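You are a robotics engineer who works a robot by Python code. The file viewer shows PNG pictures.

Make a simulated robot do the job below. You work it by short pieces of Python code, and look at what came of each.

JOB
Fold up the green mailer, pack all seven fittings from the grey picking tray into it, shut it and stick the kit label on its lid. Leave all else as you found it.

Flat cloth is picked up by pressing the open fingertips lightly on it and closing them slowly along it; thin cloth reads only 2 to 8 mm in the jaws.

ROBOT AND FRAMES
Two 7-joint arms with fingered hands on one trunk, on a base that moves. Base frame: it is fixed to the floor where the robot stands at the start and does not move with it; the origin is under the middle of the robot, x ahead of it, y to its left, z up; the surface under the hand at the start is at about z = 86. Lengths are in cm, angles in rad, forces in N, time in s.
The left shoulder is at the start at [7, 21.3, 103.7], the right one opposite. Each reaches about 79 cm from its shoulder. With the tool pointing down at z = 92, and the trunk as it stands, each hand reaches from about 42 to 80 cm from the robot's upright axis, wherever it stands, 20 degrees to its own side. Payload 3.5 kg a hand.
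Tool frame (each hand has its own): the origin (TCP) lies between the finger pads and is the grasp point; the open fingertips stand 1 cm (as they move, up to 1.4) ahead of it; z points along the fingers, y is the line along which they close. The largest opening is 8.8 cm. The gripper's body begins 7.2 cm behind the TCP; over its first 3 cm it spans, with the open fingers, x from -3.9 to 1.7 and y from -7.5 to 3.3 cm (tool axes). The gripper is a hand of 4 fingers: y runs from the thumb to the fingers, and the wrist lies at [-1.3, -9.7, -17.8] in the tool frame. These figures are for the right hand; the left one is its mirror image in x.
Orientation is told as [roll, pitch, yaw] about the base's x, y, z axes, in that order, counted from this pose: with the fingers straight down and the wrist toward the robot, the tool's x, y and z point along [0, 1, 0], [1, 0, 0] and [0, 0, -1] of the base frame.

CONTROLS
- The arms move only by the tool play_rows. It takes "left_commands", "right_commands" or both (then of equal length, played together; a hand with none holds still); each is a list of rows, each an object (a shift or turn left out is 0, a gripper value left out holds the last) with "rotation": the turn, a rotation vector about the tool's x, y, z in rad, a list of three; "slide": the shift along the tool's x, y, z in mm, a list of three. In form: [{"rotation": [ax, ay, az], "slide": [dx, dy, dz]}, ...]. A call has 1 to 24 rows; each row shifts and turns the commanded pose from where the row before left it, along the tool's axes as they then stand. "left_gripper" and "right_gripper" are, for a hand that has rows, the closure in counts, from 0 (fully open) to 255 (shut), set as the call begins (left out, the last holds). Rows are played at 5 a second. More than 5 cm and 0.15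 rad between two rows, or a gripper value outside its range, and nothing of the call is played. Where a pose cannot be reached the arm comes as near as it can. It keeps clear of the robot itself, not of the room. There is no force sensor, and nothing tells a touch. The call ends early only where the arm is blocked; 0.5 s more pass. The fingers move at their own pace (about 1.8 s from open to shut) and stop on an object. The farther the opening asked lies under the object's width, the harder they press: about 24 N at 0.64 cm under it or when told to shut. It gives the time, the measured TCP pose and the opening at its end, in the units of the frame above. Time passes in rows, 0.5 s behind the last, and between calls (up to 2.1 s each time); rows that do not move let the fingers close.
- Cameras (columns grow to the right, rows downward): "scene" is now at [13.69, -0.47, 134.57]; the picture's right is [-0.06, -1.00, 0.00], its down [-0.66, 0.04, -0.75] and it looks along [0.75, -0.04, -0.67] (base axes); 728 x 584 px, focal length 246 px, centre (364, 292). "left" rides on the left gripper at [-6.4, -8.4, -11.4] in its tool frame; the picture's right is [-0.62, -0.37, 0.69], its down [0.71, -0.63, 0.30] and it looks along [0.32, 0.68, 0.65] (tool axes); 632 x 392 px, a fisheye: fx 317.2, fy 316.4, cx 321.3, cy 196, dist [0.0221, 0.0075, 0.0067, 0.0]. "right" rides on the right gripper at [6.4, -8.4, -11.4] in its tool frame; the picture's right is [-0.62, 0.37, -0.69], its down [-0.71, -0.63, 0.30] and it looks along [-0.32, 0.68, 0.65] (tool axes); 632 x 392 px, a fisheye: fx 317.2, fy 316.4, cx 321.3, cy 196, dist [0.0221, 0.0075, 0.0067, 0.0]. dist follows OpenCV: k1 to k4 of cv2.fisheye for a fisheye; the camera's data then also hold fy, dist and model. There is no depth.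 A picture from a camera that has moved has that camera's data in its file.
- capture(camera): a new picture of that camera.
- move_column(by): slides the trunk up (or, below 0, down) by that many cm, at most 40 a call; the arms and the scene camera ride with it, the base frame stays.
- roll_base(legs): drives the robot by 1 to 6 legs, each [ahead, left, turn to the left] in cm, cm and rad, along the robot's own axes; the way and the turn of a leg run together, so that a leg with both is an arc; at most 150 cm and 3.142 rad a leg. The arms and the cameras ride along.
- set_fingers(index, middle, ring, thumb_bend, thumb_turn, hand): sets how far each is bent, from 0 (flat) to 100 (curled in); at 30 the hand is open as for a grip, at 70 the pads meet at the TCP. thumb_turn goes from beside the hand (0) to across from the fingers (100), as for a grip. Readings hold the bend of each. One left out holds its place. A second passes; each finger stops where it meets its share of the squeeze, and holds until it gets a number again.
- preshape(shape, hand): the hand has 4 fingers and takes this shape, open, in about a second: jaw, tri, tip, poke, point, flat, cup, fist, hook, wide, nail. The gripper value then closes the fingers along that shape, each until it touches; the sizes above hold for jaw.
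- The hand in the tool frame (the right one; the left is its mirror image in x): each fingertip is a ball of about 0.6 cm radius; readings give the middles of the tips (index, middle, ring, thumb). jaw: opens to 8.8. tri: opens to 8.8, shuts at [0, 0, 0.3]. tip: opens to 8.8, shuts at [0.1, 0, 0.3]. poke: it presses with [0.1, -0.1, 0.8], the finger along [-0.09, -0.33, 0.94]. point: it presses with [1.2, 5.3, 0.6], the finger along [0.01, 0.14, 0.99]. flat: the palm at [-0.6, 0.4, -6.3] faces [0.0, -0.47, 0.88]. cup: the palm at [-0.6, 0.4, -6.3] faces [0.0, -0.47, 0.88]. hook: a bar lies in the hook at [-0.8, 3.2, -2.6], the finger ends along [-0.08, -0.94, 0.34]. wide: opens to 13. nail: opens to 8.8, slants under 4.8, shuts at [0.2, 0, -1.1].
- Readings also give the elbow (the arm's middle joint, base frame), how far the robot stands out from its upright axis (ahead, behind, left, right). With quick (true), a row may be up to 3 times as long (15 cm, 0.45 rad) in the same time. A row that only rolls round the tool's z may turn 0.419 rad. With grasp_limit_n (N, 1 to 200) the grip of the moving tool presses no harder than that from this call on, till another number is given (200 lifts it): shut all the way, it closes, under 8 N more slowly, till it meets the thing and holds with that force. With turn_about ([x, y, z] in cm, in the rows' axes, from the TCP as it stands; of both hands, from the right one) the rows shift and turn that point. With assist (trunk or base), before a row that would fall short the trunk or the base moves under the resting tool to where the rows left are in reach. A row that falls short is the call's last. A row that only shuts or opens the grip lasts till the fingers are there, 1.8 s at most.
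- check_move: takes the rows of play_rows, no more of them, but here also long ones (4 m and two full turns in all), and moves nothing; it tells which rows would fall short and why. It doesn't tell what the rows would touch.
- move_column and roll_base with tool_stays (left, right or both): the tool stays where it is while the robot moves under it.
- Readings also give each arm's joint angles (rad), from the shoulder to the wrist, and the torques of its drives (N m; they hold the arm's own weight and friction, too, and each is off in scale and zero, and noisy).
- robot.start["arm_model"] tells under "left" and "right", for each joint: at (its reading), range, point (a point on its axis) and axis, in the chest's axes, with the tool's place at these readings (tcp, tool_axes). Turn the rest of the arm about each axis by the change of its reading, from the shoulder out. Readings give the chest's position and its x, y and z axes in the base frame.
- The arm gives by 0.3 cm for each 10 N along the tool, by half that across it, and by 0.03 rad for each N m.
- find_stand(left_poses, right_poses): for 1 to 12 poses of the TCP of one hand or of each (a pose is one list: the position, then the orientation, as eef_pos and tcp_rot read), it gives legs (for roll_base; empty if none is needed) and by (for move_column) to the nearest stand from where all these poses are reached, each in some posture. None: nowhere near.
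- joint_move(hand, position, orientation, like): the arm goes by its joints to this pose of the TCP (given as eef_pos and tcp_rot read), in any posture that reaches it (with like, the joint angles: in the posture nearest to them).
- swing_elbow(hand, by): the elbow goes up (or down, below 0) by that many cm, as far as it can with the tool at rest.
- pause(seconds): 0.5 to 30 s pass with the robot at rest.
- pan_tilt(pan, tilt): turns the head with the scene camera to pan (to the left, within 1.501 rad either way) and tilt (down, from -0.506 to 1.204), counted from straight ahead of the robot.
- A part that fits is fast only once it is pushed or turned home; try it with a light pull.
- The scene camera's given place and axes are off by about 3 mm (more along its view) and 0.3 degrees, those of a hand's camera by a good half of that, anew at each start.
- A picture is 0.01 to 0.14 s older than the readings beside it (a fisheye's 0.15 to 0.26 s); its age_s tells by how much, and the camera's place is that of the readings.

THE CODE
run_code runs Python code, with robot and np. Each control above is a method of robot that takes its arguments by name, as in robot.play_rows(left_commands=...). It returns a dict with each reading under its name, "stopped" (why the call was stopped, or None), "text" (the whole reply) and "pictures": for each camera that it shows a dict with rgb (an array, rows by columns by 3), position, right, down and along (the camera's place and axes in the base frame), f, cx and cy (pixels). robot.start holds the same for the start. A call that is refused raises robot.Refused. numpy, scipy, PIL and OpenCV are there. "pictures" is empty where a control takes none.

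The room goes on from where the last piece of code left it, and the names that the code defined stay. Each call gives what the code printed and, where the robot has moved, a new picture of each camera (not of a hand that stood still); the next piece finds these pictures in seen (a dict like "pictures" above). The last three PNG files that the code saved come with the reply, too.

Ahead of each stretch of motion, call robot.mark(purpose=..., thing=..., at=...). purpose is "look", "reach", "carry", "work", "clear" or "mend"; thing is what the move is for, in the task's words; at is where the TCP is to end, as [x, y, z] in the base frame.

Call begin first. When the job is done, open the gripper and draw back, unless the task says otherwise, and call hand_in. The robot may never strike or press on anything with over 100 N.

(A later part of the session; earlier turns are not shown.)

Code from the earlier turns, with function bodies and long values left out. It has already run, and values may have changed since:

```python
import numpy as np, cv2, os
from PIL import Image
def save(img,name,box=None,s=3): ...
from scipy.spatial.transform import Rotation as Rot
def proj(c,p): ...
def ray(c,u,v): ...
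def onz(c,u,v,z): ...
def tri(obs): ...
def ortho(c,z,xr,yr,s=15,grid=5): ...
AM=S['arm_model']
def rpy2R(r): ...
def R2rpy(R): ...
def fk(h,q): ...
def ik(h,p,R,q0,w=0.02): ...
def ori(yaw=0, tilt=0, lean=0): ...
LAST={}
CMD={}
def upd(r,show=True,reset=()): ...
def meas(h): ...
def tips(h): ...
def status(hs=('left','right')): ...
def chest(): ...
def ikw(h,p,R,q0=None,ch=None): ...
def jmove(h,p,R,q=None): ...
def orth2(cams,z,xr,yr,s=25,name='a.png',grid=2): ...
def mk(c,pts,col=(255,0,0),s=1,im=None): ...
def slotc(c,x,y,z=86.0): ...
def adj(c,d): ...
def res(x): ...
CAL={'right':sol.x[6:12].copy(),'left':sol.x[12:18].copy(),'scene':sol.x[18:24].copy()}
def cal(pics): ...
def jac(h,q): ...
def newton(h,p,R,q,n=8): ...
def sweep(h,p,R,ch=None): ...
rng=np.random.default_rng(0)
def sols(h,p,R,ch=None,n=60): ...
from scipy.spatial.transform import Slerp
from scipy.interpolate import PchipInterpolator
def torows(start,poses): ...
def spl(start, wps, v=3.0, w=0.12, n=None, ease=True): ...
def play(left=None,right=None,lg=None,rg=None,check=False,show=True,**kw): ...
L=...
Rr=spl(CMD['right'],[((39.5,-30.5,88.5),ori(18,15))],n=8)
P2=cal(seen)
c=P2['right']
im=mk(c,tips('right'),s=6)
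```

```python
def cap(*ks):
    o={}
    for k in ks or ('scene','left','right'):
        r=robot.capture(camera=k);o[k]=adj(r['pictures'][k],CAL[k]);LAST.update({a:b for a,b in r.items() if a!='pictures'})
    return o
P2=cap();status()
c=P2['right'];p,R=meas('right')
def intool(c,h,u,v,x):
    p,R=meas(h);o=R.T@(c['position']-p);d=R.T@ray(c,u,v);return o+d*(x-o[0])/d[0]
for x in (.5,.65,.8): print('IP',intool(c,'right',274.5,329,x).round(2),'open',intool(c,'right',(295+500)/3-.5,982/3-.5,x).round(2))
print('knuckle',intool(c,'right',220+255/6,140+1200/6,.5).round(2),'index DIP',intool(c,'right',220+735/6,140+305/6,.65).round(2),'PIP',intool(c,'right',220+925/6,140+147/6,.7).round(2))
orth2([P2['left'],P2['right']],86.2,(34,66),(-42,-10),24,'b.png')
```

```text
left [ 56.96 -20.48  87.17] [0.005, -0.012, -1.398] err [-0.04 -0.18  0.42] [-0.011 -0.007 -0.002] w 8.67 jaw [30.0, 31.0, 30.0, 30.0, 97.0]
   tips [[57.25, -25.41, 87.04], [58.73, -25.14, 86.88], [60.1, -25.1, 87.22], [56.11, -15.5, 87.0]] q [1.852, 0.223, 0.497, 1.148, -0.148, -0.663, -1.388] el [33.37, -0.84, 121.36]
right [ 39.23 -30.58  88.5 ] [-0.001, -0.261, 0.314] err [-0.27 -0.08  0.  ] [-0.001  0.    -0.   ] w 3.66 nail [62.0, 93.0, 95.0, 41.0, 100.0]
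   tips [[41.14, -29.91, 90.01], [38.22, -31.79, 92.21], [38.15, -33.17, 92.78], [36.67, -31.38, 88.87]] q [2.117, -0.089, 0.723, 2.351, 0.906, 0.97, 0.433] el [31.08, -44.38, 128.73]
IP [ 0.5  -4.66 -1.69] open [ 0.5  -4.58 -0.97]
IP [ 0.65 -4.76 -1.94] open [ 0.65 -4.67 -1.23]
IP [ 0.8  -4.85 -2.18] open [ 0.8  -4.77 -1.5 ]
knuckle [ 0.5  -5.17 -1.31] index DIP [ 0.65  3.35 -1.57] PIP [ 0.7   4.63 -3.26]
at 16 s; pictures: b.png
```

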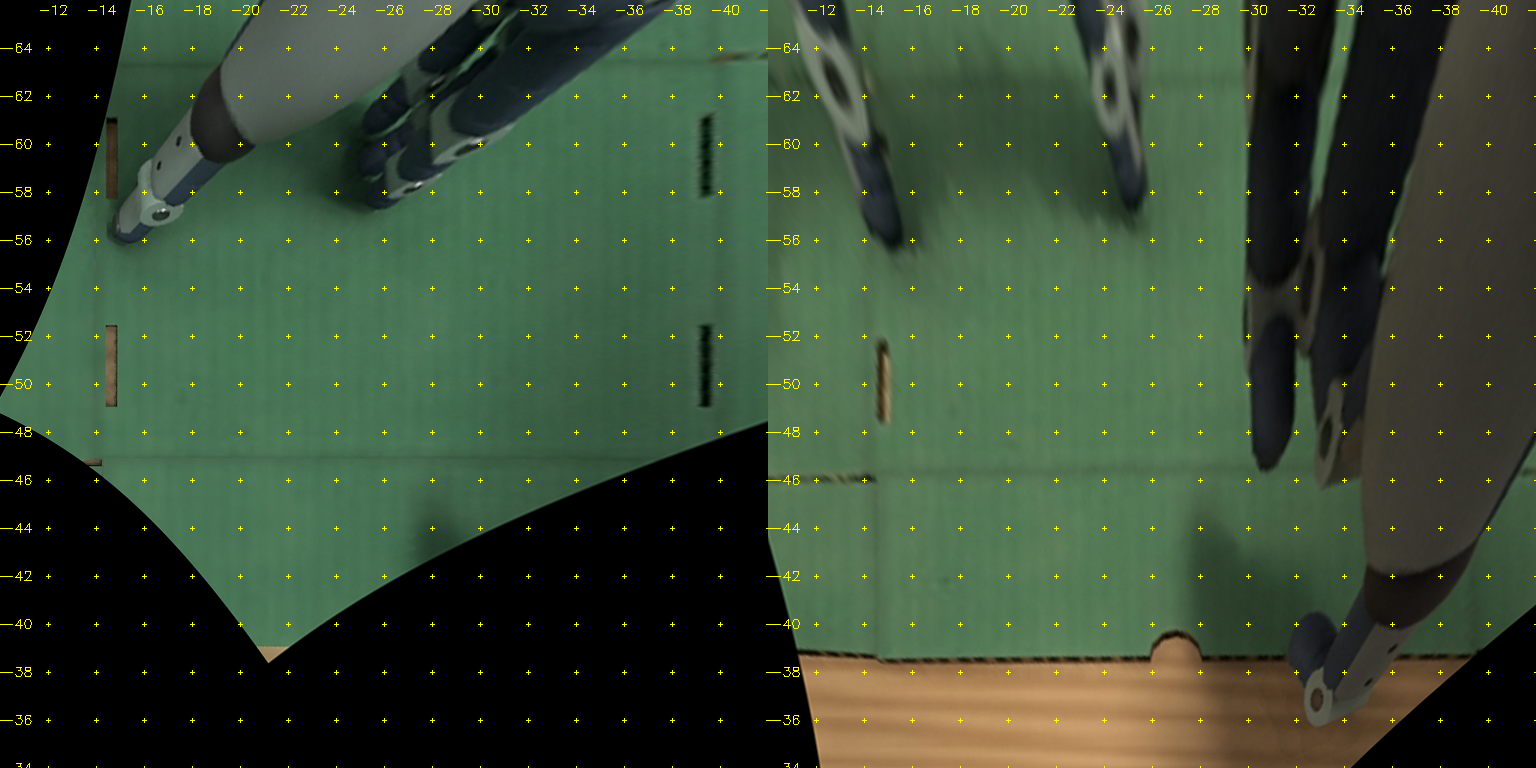

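```python
def at(pt,R,tp): return (np.array(pt,float)-R@np.array(tp,float),R)
TH=np.array([0.03,-2.5,-1.05])
Rs=ori(14,7)
path=spl(CMD['right'],[at((37.4,-31,87.2),Rs,TH)],n=3)
path+=spl(path[-1],[at((37.5,-31,86.45),Rs,TH)],n=2,ease=False)
path+=spl(path[-1],[at((38.7,-31,86.45),Rs,TH)],n=4,ease=False)
robot.mark(purpose='work',thing='front wall of the green mailer',at=list(path[-1][0]))
r=play(right=path);print(LAST['right_fingertips'],LAST['right_joint torques'])
P3=cap('right','left');save(P3['right']['rgb'],'a.png',(180,180,400,392),5)
```

```text
["right joints allow a turn about the tool's z of: [1.745, 0.0]"]
right [ 41.11 -30.23  85.82] [-0.002, -0.119, 0.245] err [-0.13  0.17  0.11] [-0.003  0.003  0.   ] w 3.67 nail [62.0, 93.0, 95.0, 41.0, 100.0]
   tips [[43.25, -29.64, 87.03], [40.54, -31.23, 89.68], [40.46, -32.58, 90.31], [38.61, -30.74, 86.64]] q [2.07, -0.031, 0.712, 2.192, 0.763, 0.756, 0.237] el [31.56, -46.05, 127.75]
[[0.05, 2.35, -0.94], [-0.84, -0.33, -3.93], [-2.13, -0.66, -4.6], [0.11, -2.43, -1.12]] [10.92, 2.53, 2.93, -0.23, 0.25, 0.15, 0.01]
at 18 s; pictures: scene, right, a.png
```

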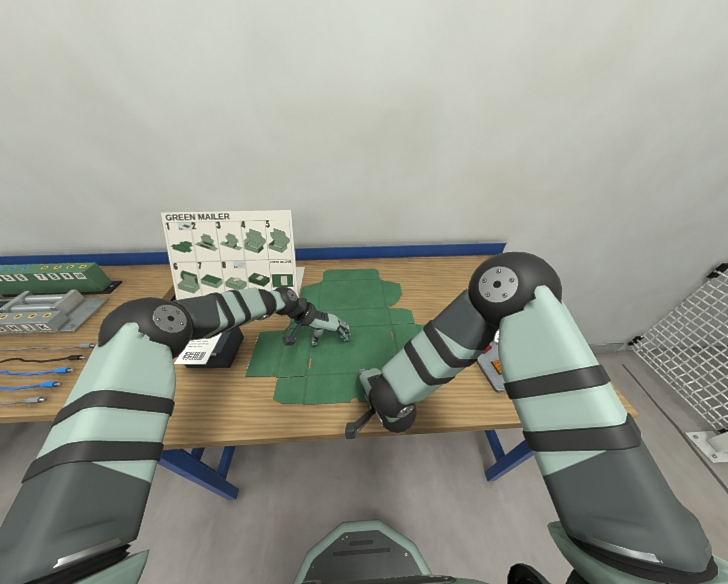

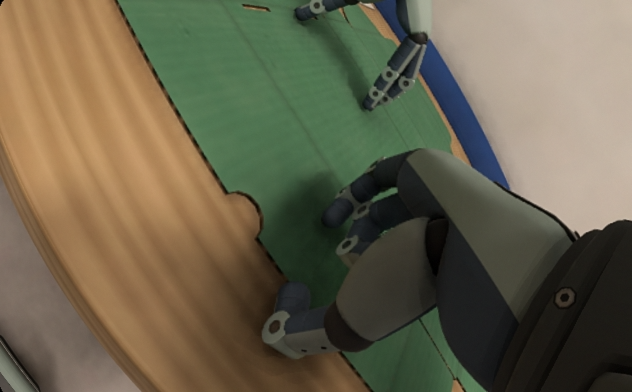

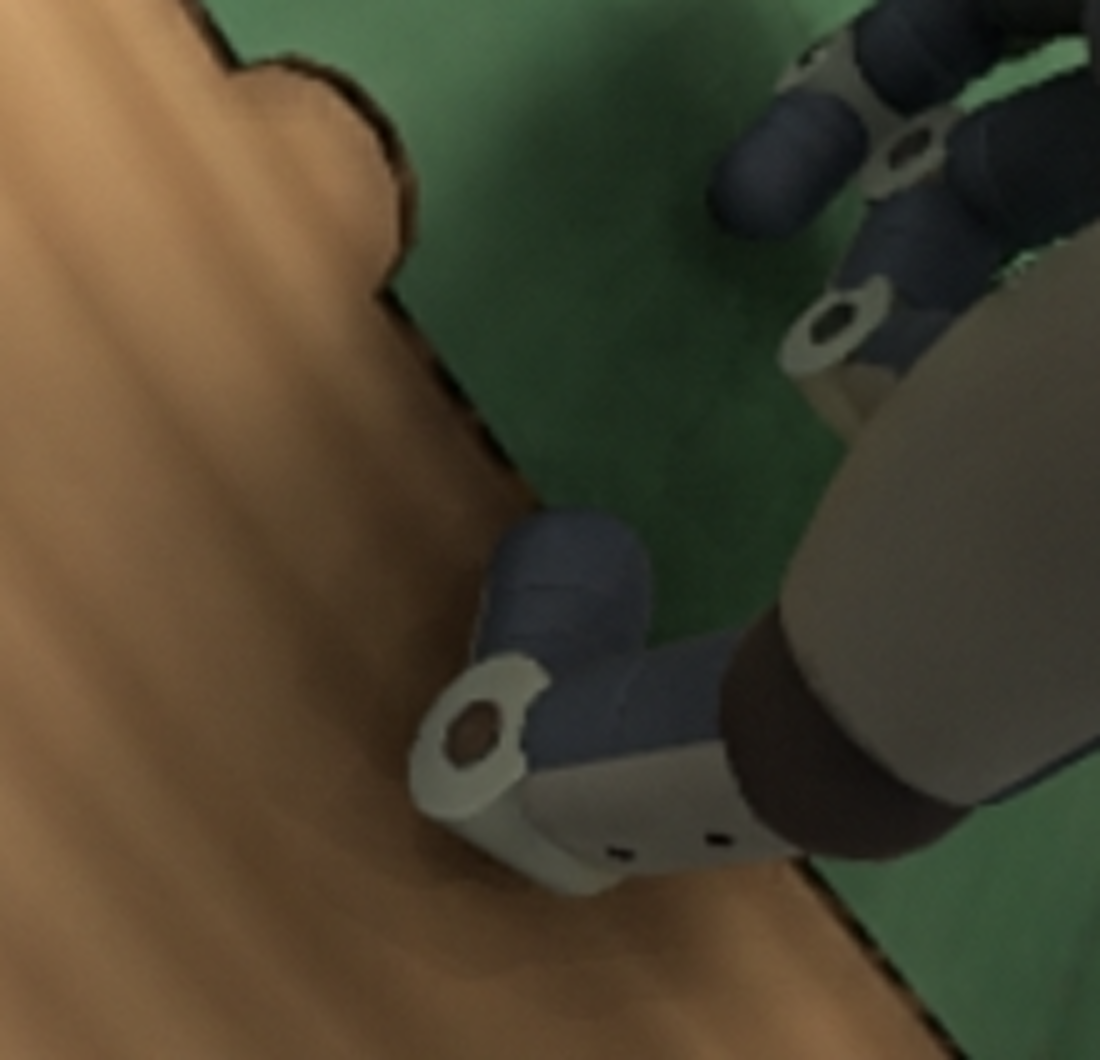

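```python
im=np.hstack([ortho(c,86.2,(35,53),(-38,-12),32,1) for c in (P3['right'],P3['left'])]);Image.fromarray(im).save('a.png')
print(P3['right']['position'],P3['left']['position'])
```

```text
[ 30.11782483 -26.41320063  96.18932295] [ 49.14317024 -12.91006787  98.44287299]
at 18 s; pictures: a.png
```

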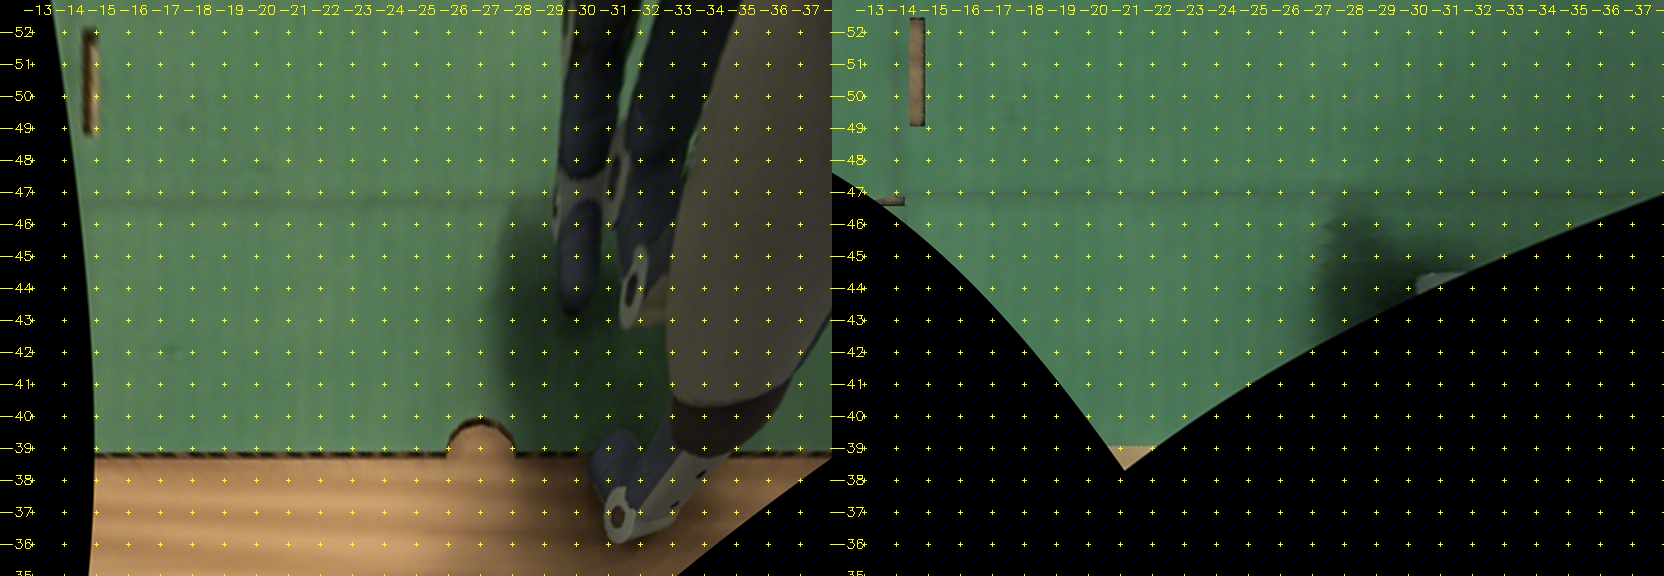

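```python
path=spl(CMD['right'],[at((39.2,-31,86.45),Rs,TH)],n=2,ease=False)
r=play(right=path);print(LAST['right_fingertips'],LAST['right_joint torques'])
P3=cap('right','left')
im=np.hstack([ortho(c,86.2,(35,53),(-38,-12),32,1) for c in (P3['right'],P3['left'])]);Image.fromarray(im).save('a.png')
```

```text
["right joints allow a turn about the tool's z of: [1.571, -2.967]"]
right [ 41.47 -30.38  85.92] [-0.002, -0.114, 0.243] err [-0.27  0.02  0.21] [-0.004  0.007 -0.002] w 3.69 nail [62.0, 93.0, 95.0, 40.0, 100.0]
   tips [[43.62, -29.79, 87.12], [40.92, -31.37, 89.79], [40.84, -32.72, 90.42], [38.81, -30.93, 86.76]] q [2.072, -0.023, 0.709, 2.18, 0.744, 0.744, 0.211] el [31.98, -46.41, 127.77]
[[0.05, 2.35, -0.94], [-0.84, -0.33, -3.93], [-2.13, -0.66, -4.6], [0.1, -2.6, -1.14]] [10.79, 2.65, 2.27, -1.87, 0.41, 0.72, 0.01]
at 19 s; pictures: scene, right, a.png
```

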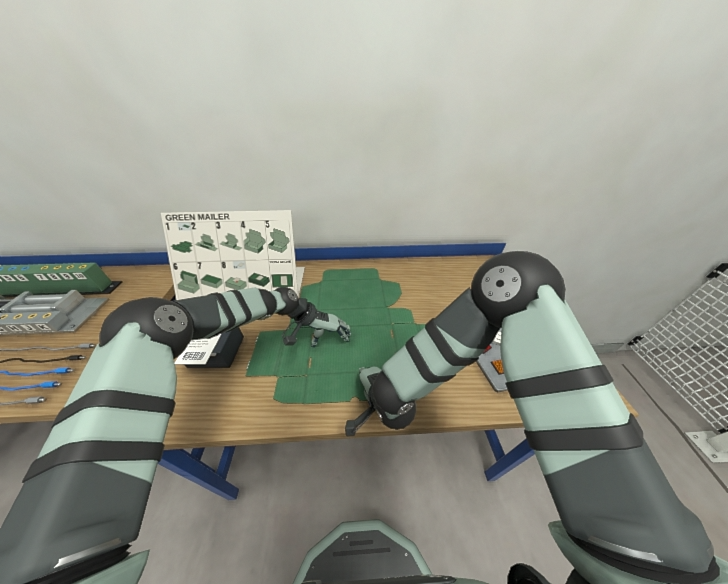

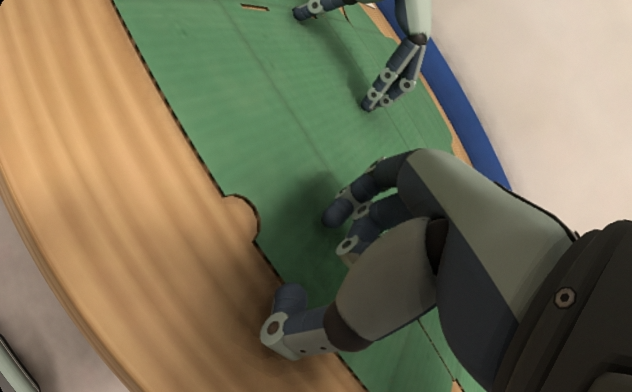

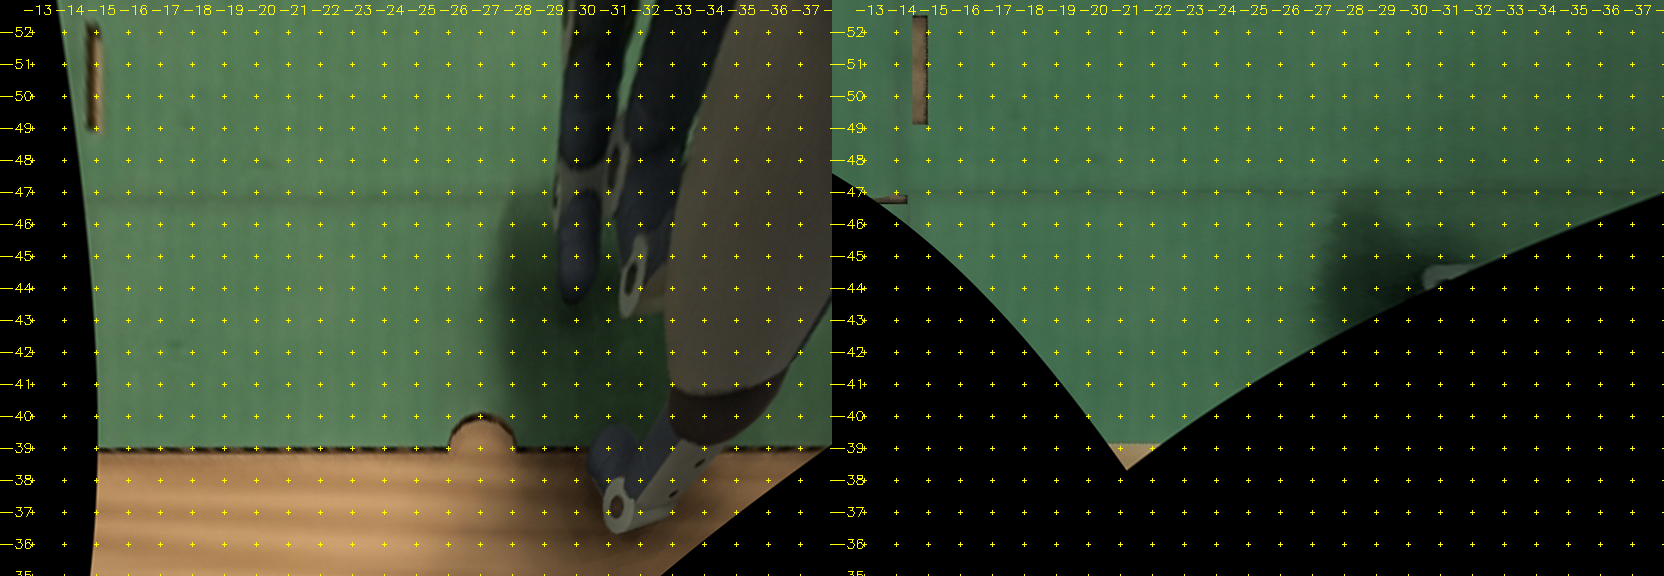

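```python
def arcF(th,dr=0): 
    t=np.radians(th);r=7.85-dr
    return np.array([39.2+7.85-r*np.cos(t),-31,86.45+r*np.sin(t)])
path=[at(arcF(t),Rs,TH) for t in (2,5,9,13,17)]
robot.mark(purpose='work',thing='front wall of the green mailer',at=list(path[-1][0]))
r=play(right=path);print(LAST['right_fingertips'],LAST['right_joint torques'])
P3=cap('right','left');save(P3['right']['rgb'],'a.png',(180,180,400,392),4)
```

```text
["right joints allow a turn about the tool's z of: [1.571, -2.967]"]
right [ 41.99 -30.37  88.  ] [-0.003, -0.121, 0.244] err [-0.09  0.03 -0.01] [-0.003  0.    -0.001] w 3.54 nail [62.0, 93.0, 95.0, 42.0, 100.0]
   tips [[44.13, -29.78, 89.22], [41.41, -31.37, 91.86], [41.33, -32.72, 92.49], [39.5, -30.88, 88.79]] q [2.14, 0.003, 0.733, 2.206, 0.749, 0.695, 0.209] el [30.79, -46.88, 129.92]
[[0.05, 2.35, -0.94], [-0.84, -0.33, -3.93], [-2.13, -0.66, -4.6], [0.1, -2.43, -1.09]] [11.13, 1.66, 3.84, -0.42, 0.17, 0.41, 0.08]
at 21 s; pictures: scene, right, a.png
```

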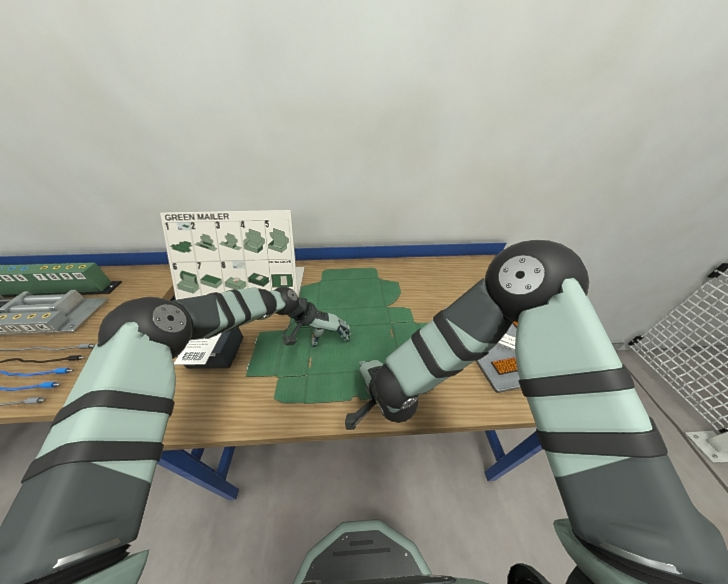

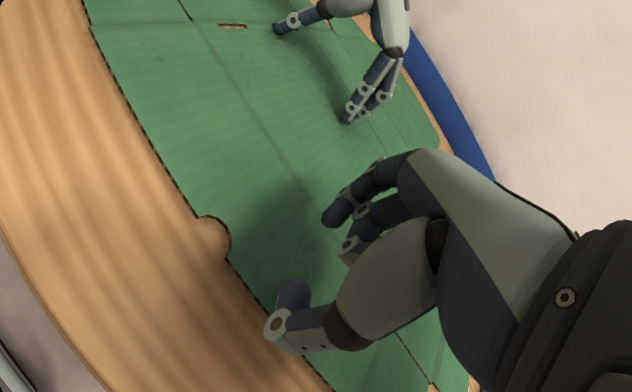

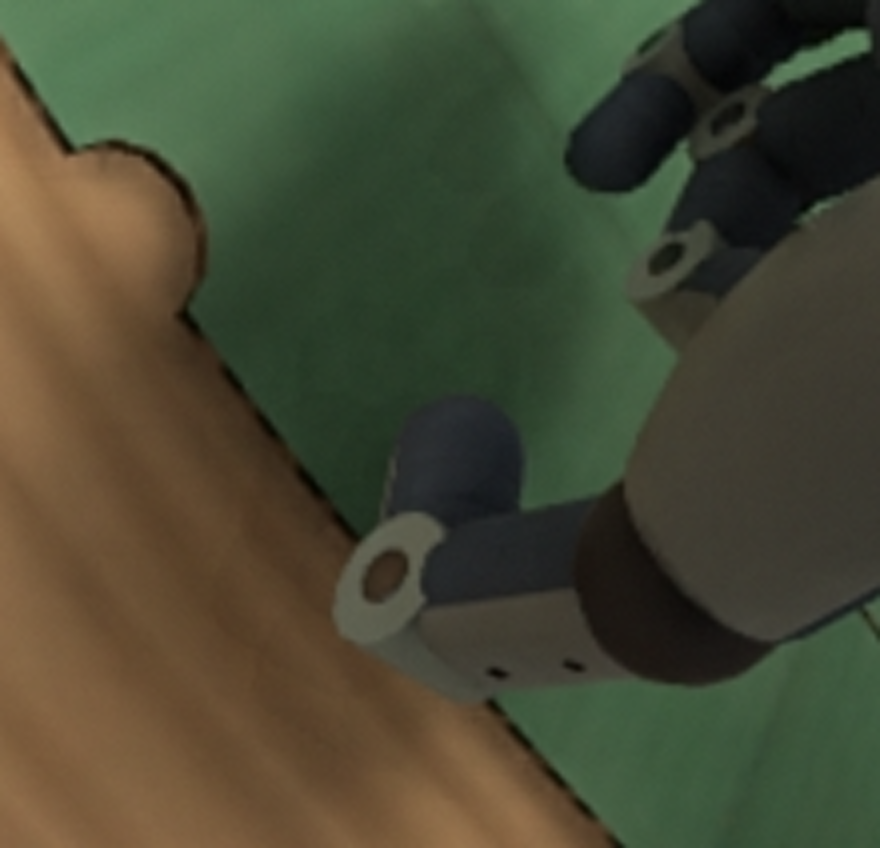

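```python
def avg(k,n=6):
    cs=[robot.capture(camera=k)['pictures'][k] for _ in range(n)];c=adj(cs[0],CAL[k]);c['rgb']=np.mean([x['rgb'] for x in cs],0).astype(np.uint8);return c
def zoom(c,box,s,name,g=1.,pts=None):
    im=(255*(c['rgb']/255.)**(1/g)).astype(np.uint8)
    im=cv2.resize(np.ascontiguousarray(im[box[1]:box[3],box[0]:box[2]]),None,fx=s,fy=s,interpolation=cv2.INTER_CUBIC)
    if pts is not None:
        for u,v in proj(c,np.atleast_2d(pts)): cv2.drawMarker(im,(int((u+.5-box[0])*s),int((v+.5-box[1])*s)),(255,0,0),cv2.MARKER_CROSS,11,1)
    if name: Image.fromarray(im).save(name)
    return im
cl=avg('left');cr=avg('right')
zoom(cl,(330,290,420,375),11,'a.png',1.6,tips('left'))
zoom(cr,(260,0,420,135),8,'b.png',1.6,tips('left'))
zoom(cl,(330,0,632,200),4,'c.png',1.3,tips('right'))
```

```text
at 21 s; pictures: a.png, b.png, c.png
```

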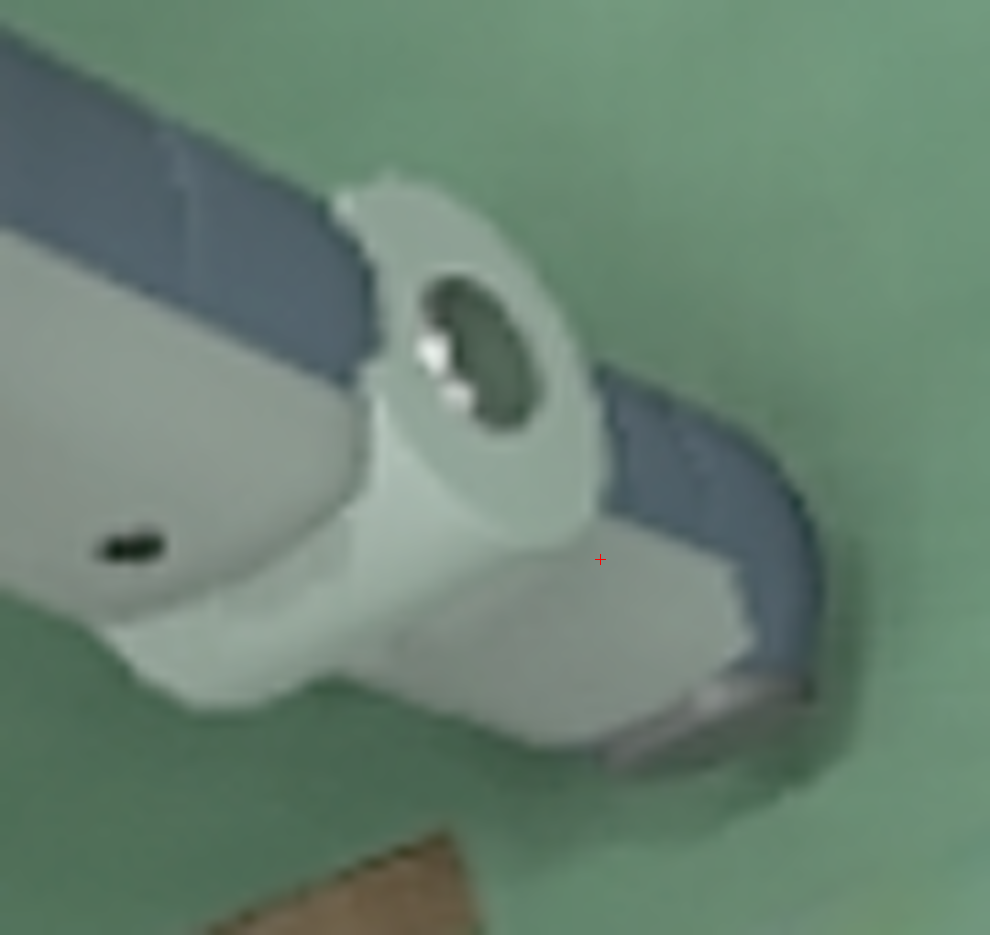

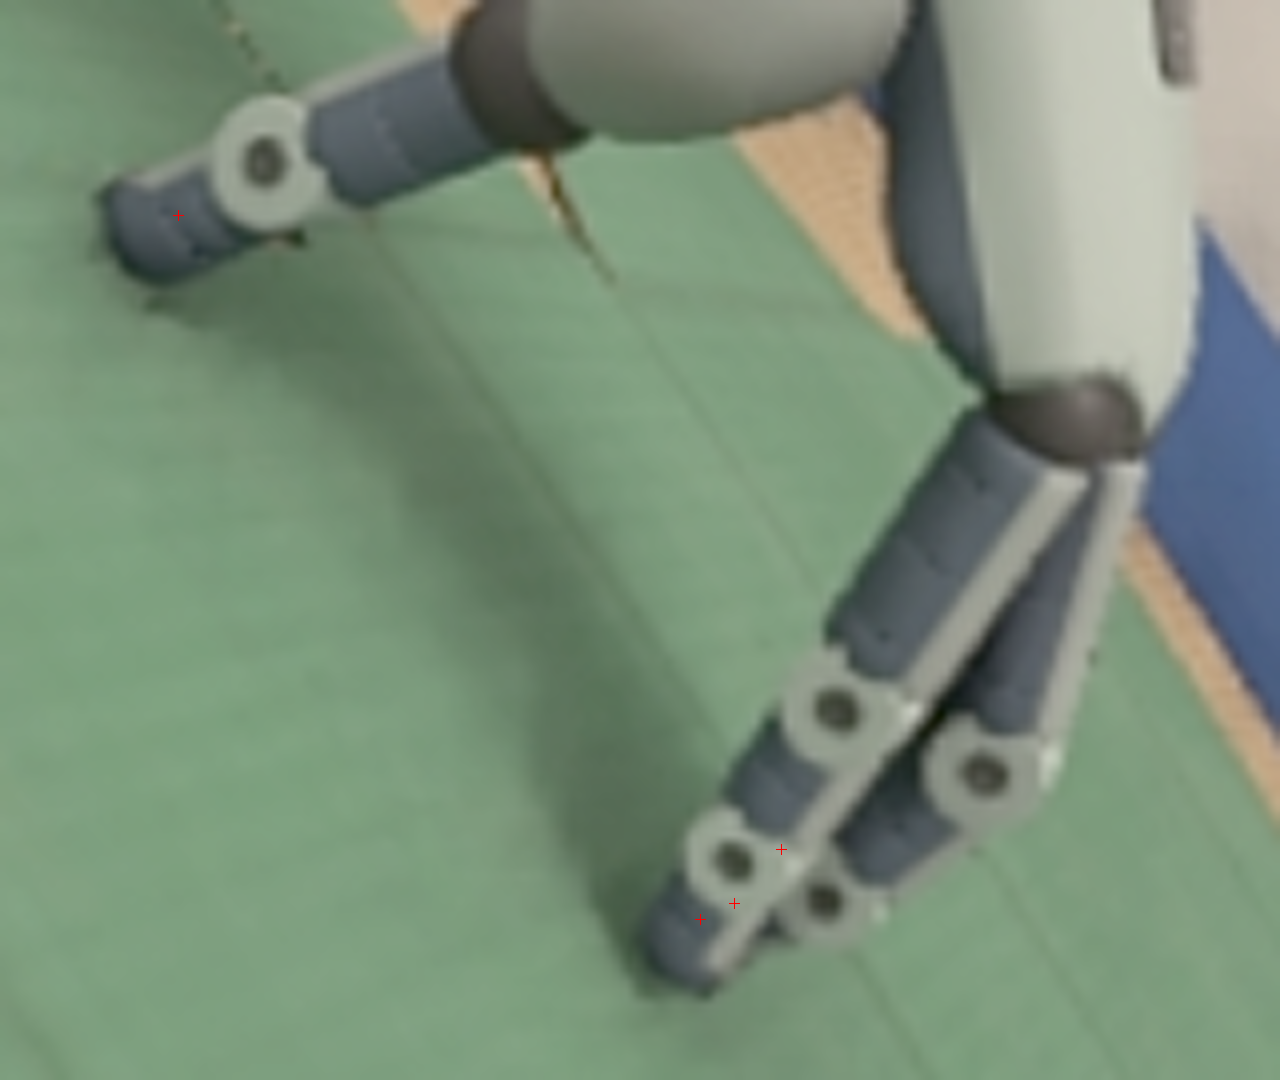

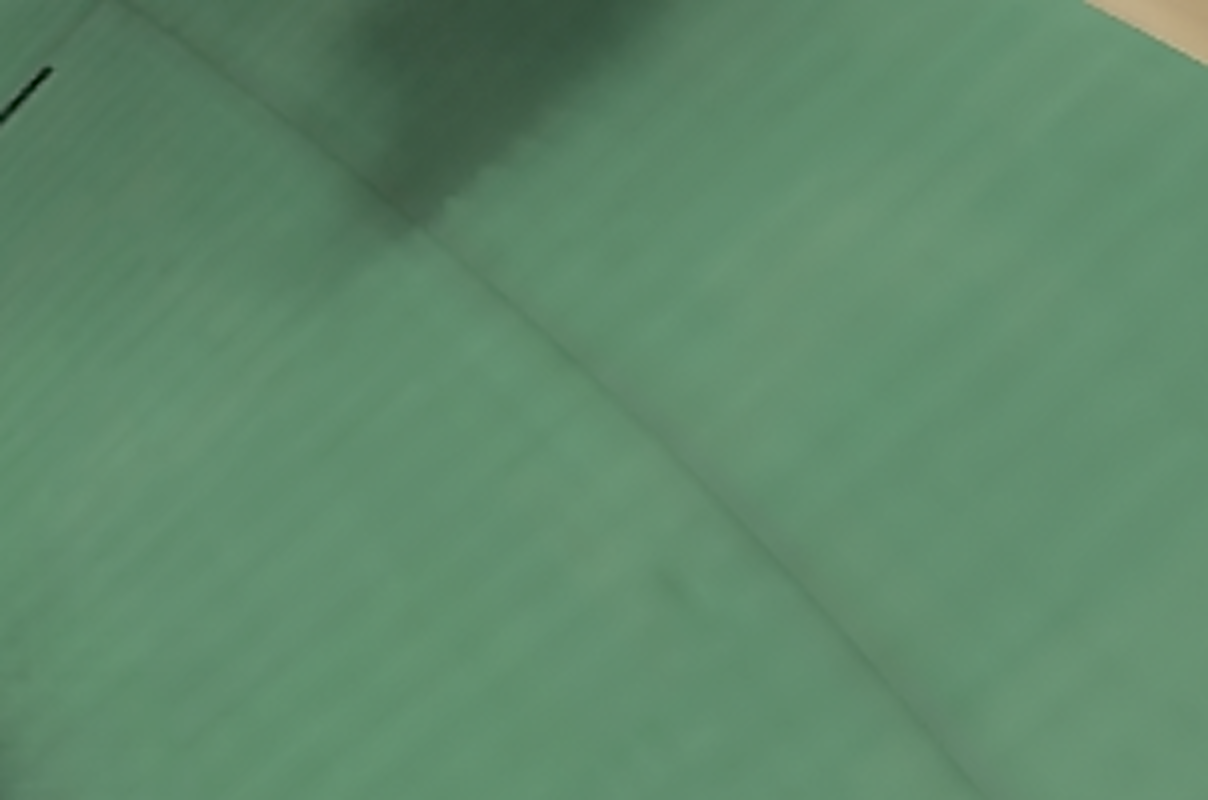

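```python
im=np.hstack([ortho(c,86.2,(35,53),(-38,-12),32,1) for c in (cr,cl)]);Image.fromarray(im).save('a.png')
def prof(c,z,x0,x1,y0,y1,s=100):
    im=ortho(c,z,(x0,x1),(y0,y1),s,0).astype(float).mean(1);xs=x1-(np.arange(len(im))+.5)/s
    return xs,im
for nm,c in (('P2',P2['left']),('now',cl)):
    xs,im=prof(c,86.2,38.8,39.4,-21.3,-20.9);d=im[:,0]-im[:,1];print(nm,'edge',xs[np.argmax(np.diff(d))].round(3))
    xs,im=prof(c,86.2,46.5,47.4,-24,-18);print(' crease',xs[np.argmin(im[:,1])].round(3))
xs,im=prof(cr,86.2,38.3,39.5,-25,-22,50);print(np.c_[xs,im].round(2)[::2])
print(cr['position'])
```

```text
P2 edge 39.065
 crease 46.935
now edge 39.305
 crease 47.245
[[ 39.49  96.41 131.2   94.6 ]
 [ 39.45  99.93 131.02  96.25]
 [ 39.41  94.99 118.89  87.47]
 [ 39.37  74.95  88.01  61.07]
 [ 39.33  54.35  55.11  32.03]
 [ 39.29  52.99  42.59  21.31]
 [ 39.25  70.59  51.71  29.69]
 [ 39.21  94.83  69.92  45.24]
 [ 39.17 118.59  89.63  61.66]
 [ 39.13 133.62 101.98  71.37]
 [ 39.09 137.16 103.63  71.2 ]
 [ 39.05 136.48 101.98  68.42]
 [ 39.01 137.68 102.35  67.99]
 [ 38.97 141.82 105.67  70.25]
 [ 38.93 147.15 110.23  73.67]
 [ 38.89 152.51 114.77  76.77]
 [ 38.85 157.46 119.2   79.79]
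 [ 38.81 162.63 123.8   82.85]
 [ 38.77 168.03 128.62  86.31]
 [ 38.73 173.48 133.67  90.15]
 [ 38.69 178.24 138.11  93.68]
 [ 38.65 182.71 142.13  96.81]
 [ 38.61 186.31 145.39  99.49]
 [ 38.57 188.48 147.29 101.08]
 [ 38.53 189.49 148.11 101.44]
 [ 38.49 190.   148.41 101.51]
 [ 38.45 190.44 148.79 101.64]
 [ 38.41 190.84 149.09 101.81]
 [ 38.37 190.99 149.01 101.67]
 [ 38.33 190.23 148.05 100.79]]
[ 31.04782656 -26.663177    98.34928608]
at 21 s; pictures: a.png
```

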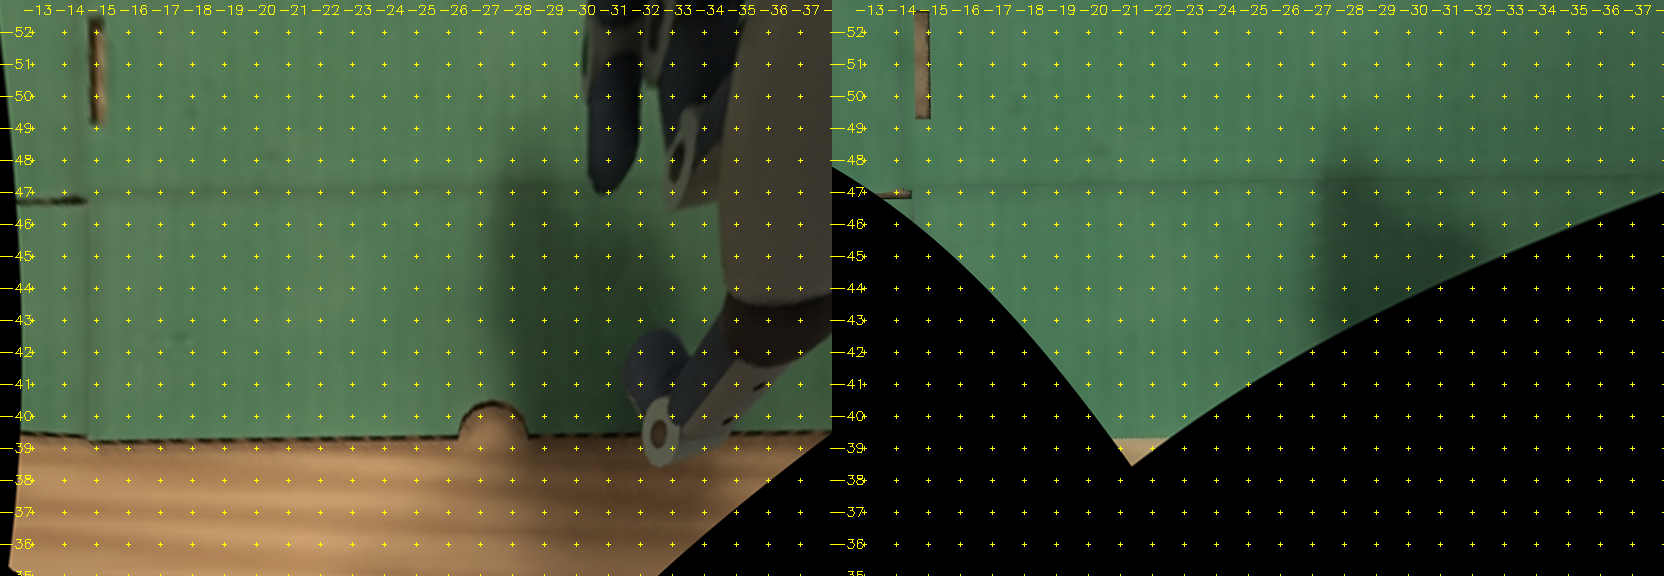

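```python
def arcF(th,dr=0,y=-23.3,x0=39.55):
    t=np.radians(th);r=7.85-dr
    return np.array([x0+7.85-r*np.cos(t),y,86.7+r*np.sin(t)])
Rs=ori(14,6)
path=spl(CMD['right'],[at((38.3,-24.5,87.8),Rs,TH),at((38.2,-23.3,87.0),Rs,TH)],n=5)
path+=[at(p,Rs,TH) for p in [(38.4,-23.3,86.45),(38.8,-23.3,86.4),(39.2,-23.3,86.4),(39.55,-23.3,86.45)]]
path+=[at(arcF(t,.5*t/60),Rs,TH) for t in (3,10,19,29,39,49,58)]
L=[(np.array([57,-20.3,86.6]),ori(-80,0))]
play(L,path,check=True)
robot.mark(purpose='mend',thing='front wall of the green mailer',at=list(path[-1][0]))
r=play(L,path);print(LAST['right_fingertips'],LAST['right_joint torques'])
P3=cap('right','left')
```

```text
every row is in reach
left fingertips at the last pose, as now bent (base frame): [[57.4, -25.2, 86.4], [58.8, -25.2, 86.2], [60.1, -24.8, 86.6], [56.1, -15.4, 86.5]]
right fingertips at the last pose, as now bent (base frame): [[48.2, -22.1, 93.4], [45.5, -23.7, 96.0], [45.5, -25.0, 96.6], [43.6, -23.2, 93.0]]
["left joints allow a turn about the tool's z of: [0.698, -1.222]", "right joints allow a turn about the tool's z of: [0.698, -2.967]"]
left [ 57.23 -20.5   87.19] [0.006, -0.02, -1.399] err [ 0.23 -0.2   0.59] [-0.019 -0.009 -0.003] w 8.77 jaw [30.0, 31.0, 30.0, 29.0, 97.0]
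   tips [[57.52, -25.43, 87.09], [58.99, -25.2, 87.01], [60.37, -25.12, 87.29], [56.39, -15.52, 86.98]] q [1.848, 0.225, 0.501, 1.145, -0.152, -0.661, -1.389] el [33.45, -0.66, 121.26]
right [ 45.89 -22.63  92.19] [0.002, -0.103, 0.244] err [-0.13  0.07  0.03] [ 0.002  0.002 -0.   ] w 3.7 nail [62.0, 93.0, 95.0, 41.0, 100.0]
   tips [[48.05, -22.04, 93.37], [45.38, -23.63, 96.06], [45.31, -24.98, 96.69], [43.32, -23.2, 93.14]] q [2.145, -0.082, 0.927, 1.915, 0.845, 0.41, 0.133] el [30.59, -43.85, 129.89]
[[0.05, 2.35, -0.94], [-0.84, -0.33, -3.93], [-2.13, -0.66, -4.6], [0.07, -2.52, -1.22]] [12.27, 3.61, 4.76, -1.17, 0.03, 0.47, 0.11]
at 24 s; pictures: scene, right
```

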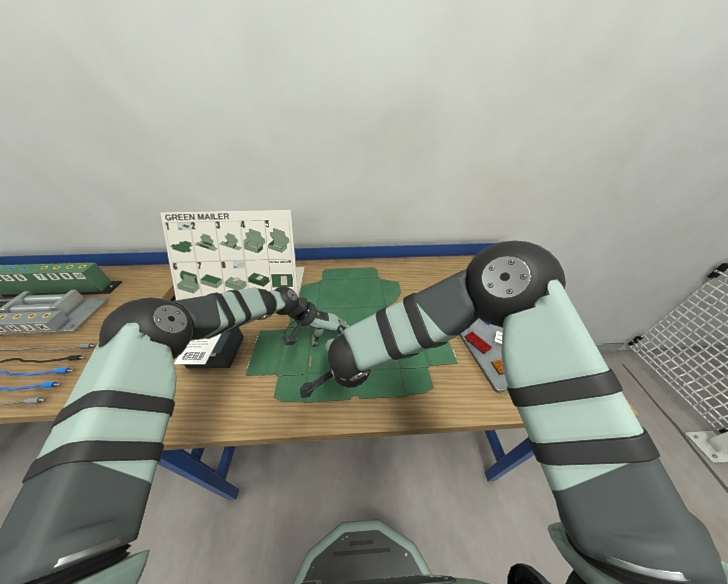

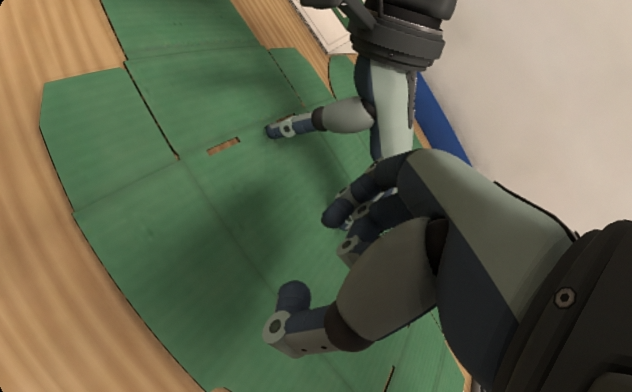

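```python
P3=cap()
im=np.hstack([ortho(c,86.2,(35,66),(-42,-2),20,2) for c in (P3['right'],P3['left'])]);Image.fromarray(im).save('a.png')
Image.fromarray(ortho(P3['scene'],86.2,(30,98),(-62,8),15,5)).save('b.png')
print(P3['right']['position'],P3['left']['position'])
```

```text
[ 35.25799739 -18.75315002 102.63963783] [ 49.12309432 -12.97014913  98.31219017]
at 24 s; pictures: a.png, b.png
```

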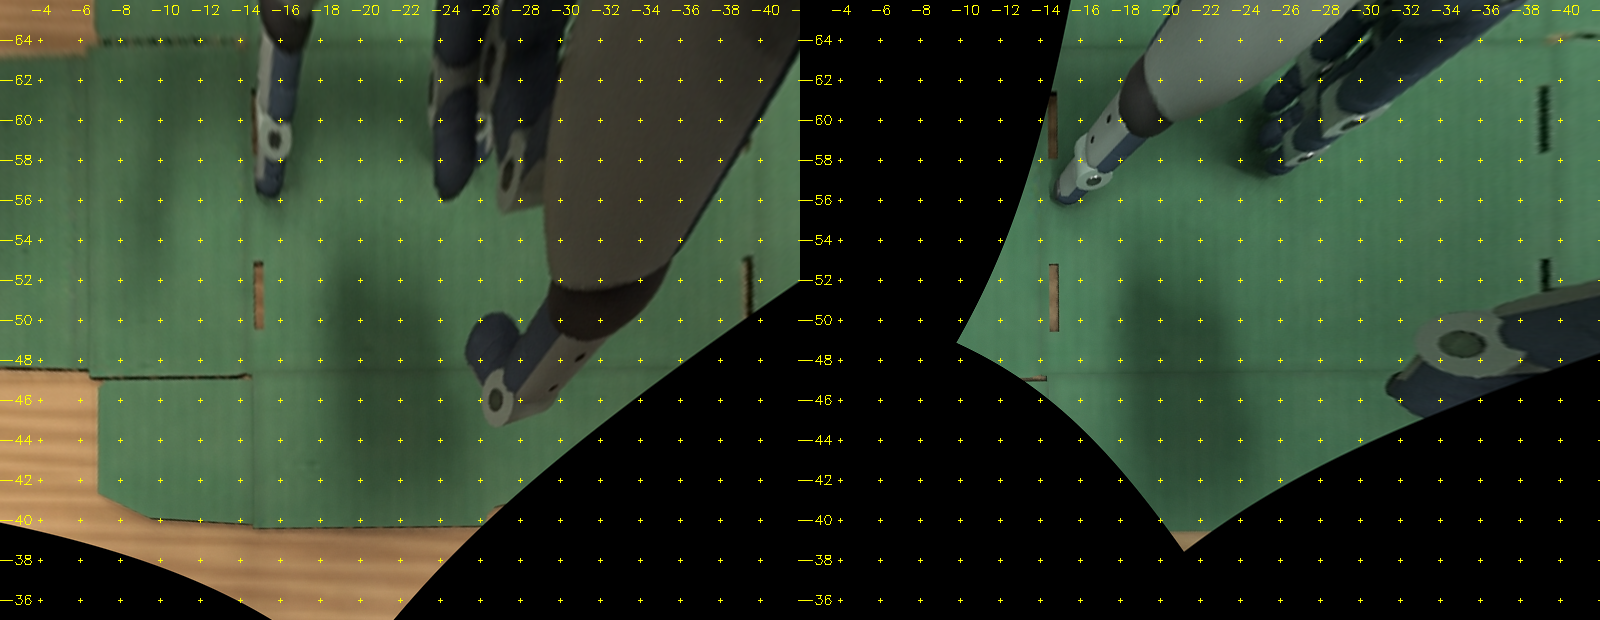

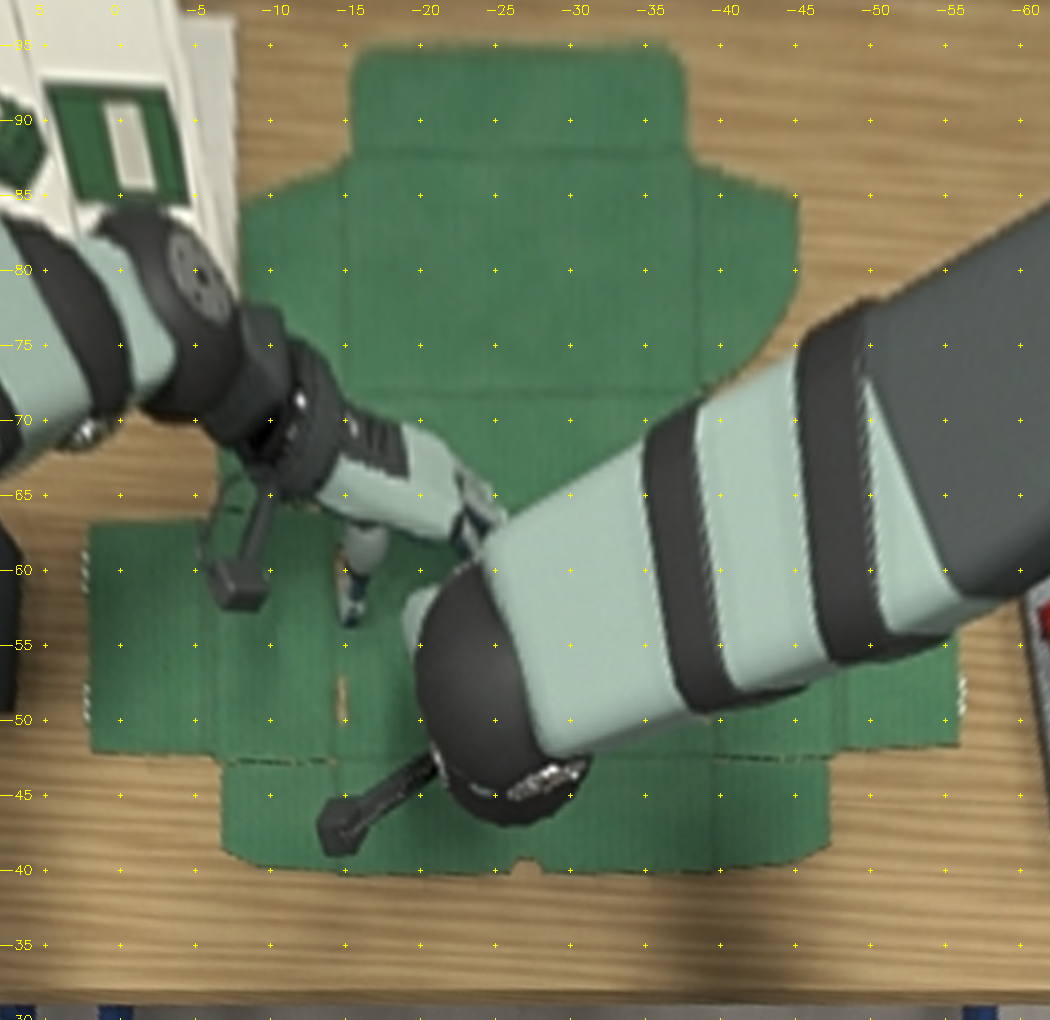

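```python
cl=avg('left');print(proj(cl,tips('right')))
zoom(cl,(400,0,560,90),9,'a.png',1.6,tips('right'))
Image.fromarray(cl['rgb']).save('b.png')
```

```text
[[ 386.66282377    5.17610611]
 [ 371.19914327 -118.36740425]
 [ 344.89401465 -130.13979941]
 [ 472.6478947   -86.60564543]]
at 24 s; pictures: a.png, b.png
```

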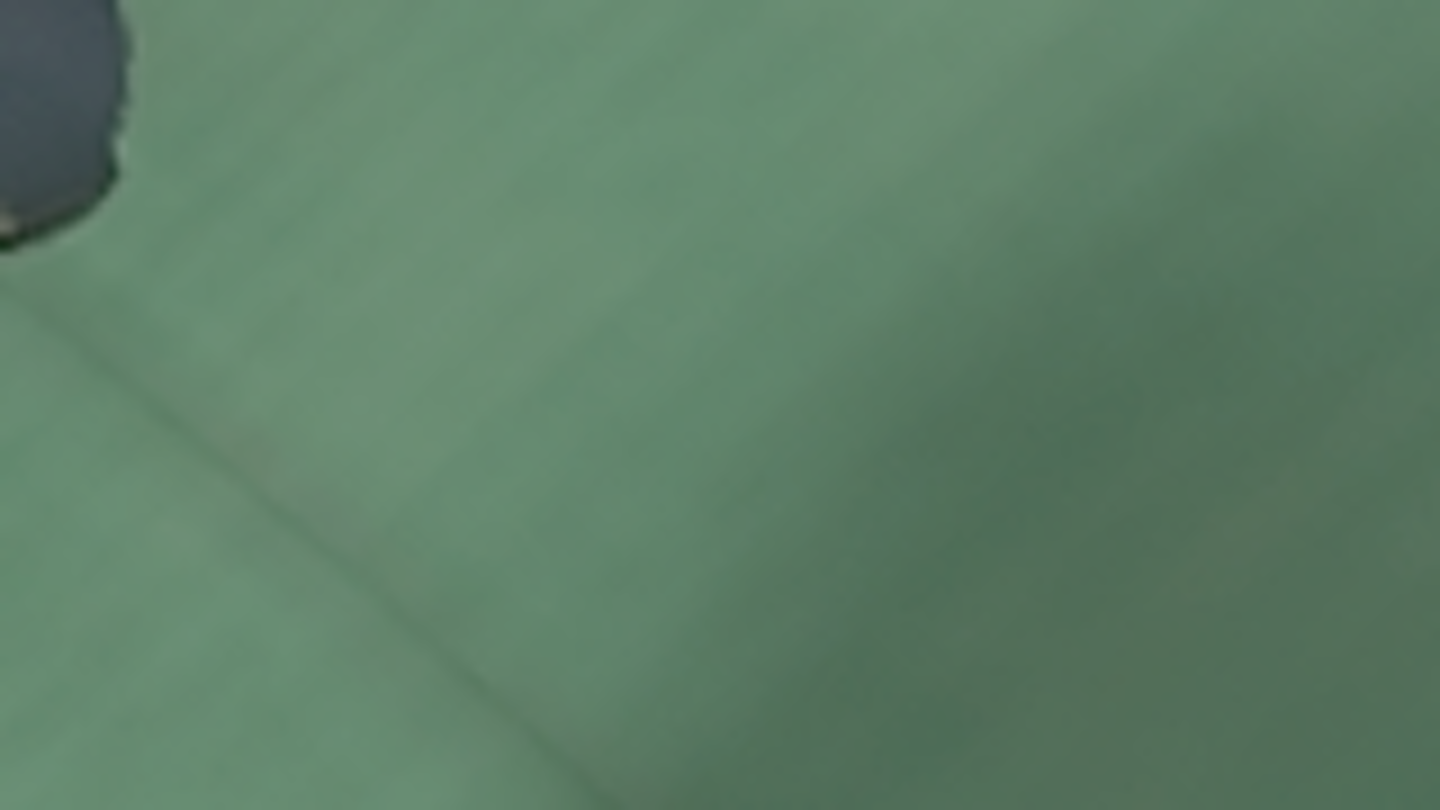

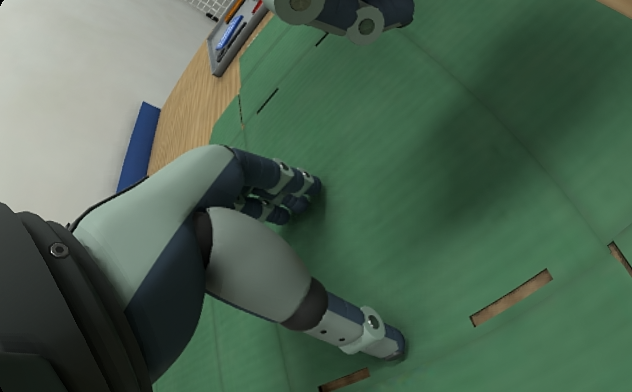

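```python
def planeview(c,o,ex,ey,w,h,s=100,g=1.5):
    # picture of the plane through o; ex to the right, ey up; w,h half sizes
    a=np.arange(-w*s,w*s)/s;b=-np.arange(-h*s,h*s)/s
    A,B=np.meshgrid(a,b);uv=proj(c,o+A[...,None]*ex+B[...,None]*ey).astype(np.float32)
    im=cv2.remap((255*(c['rgb']/255.)**(1/g)).astype(np.uint8),uv[...,0],uv[...,1],cv2.INTER_CUBIC)
    for i in range(-int(w),int(w)+1):
        for j in range(-int(h),int(h)+1): cv2.drawMarker(im,(int((w+i)*s),int((h-j)*s)),(255,255,0) if i or j else (255,0,0),cv2.MARKER_CROSS,9,1)
    return im
p,R=meas('right')
Image.fromarray(planeview(cl,tips('right')[0],R[:,1],-R[:,2],3.5,3,130)).save('a.png')
zoom(cl,(330,0,430,55),13,'b.png',1.8,tips('right'))
print(R.T@(cl['position']-tips('right')[0]))
```

```text
[ 8.55368697  3.72148935 -4.57002884]
at 24 s; pictures: a.png, b.png
```

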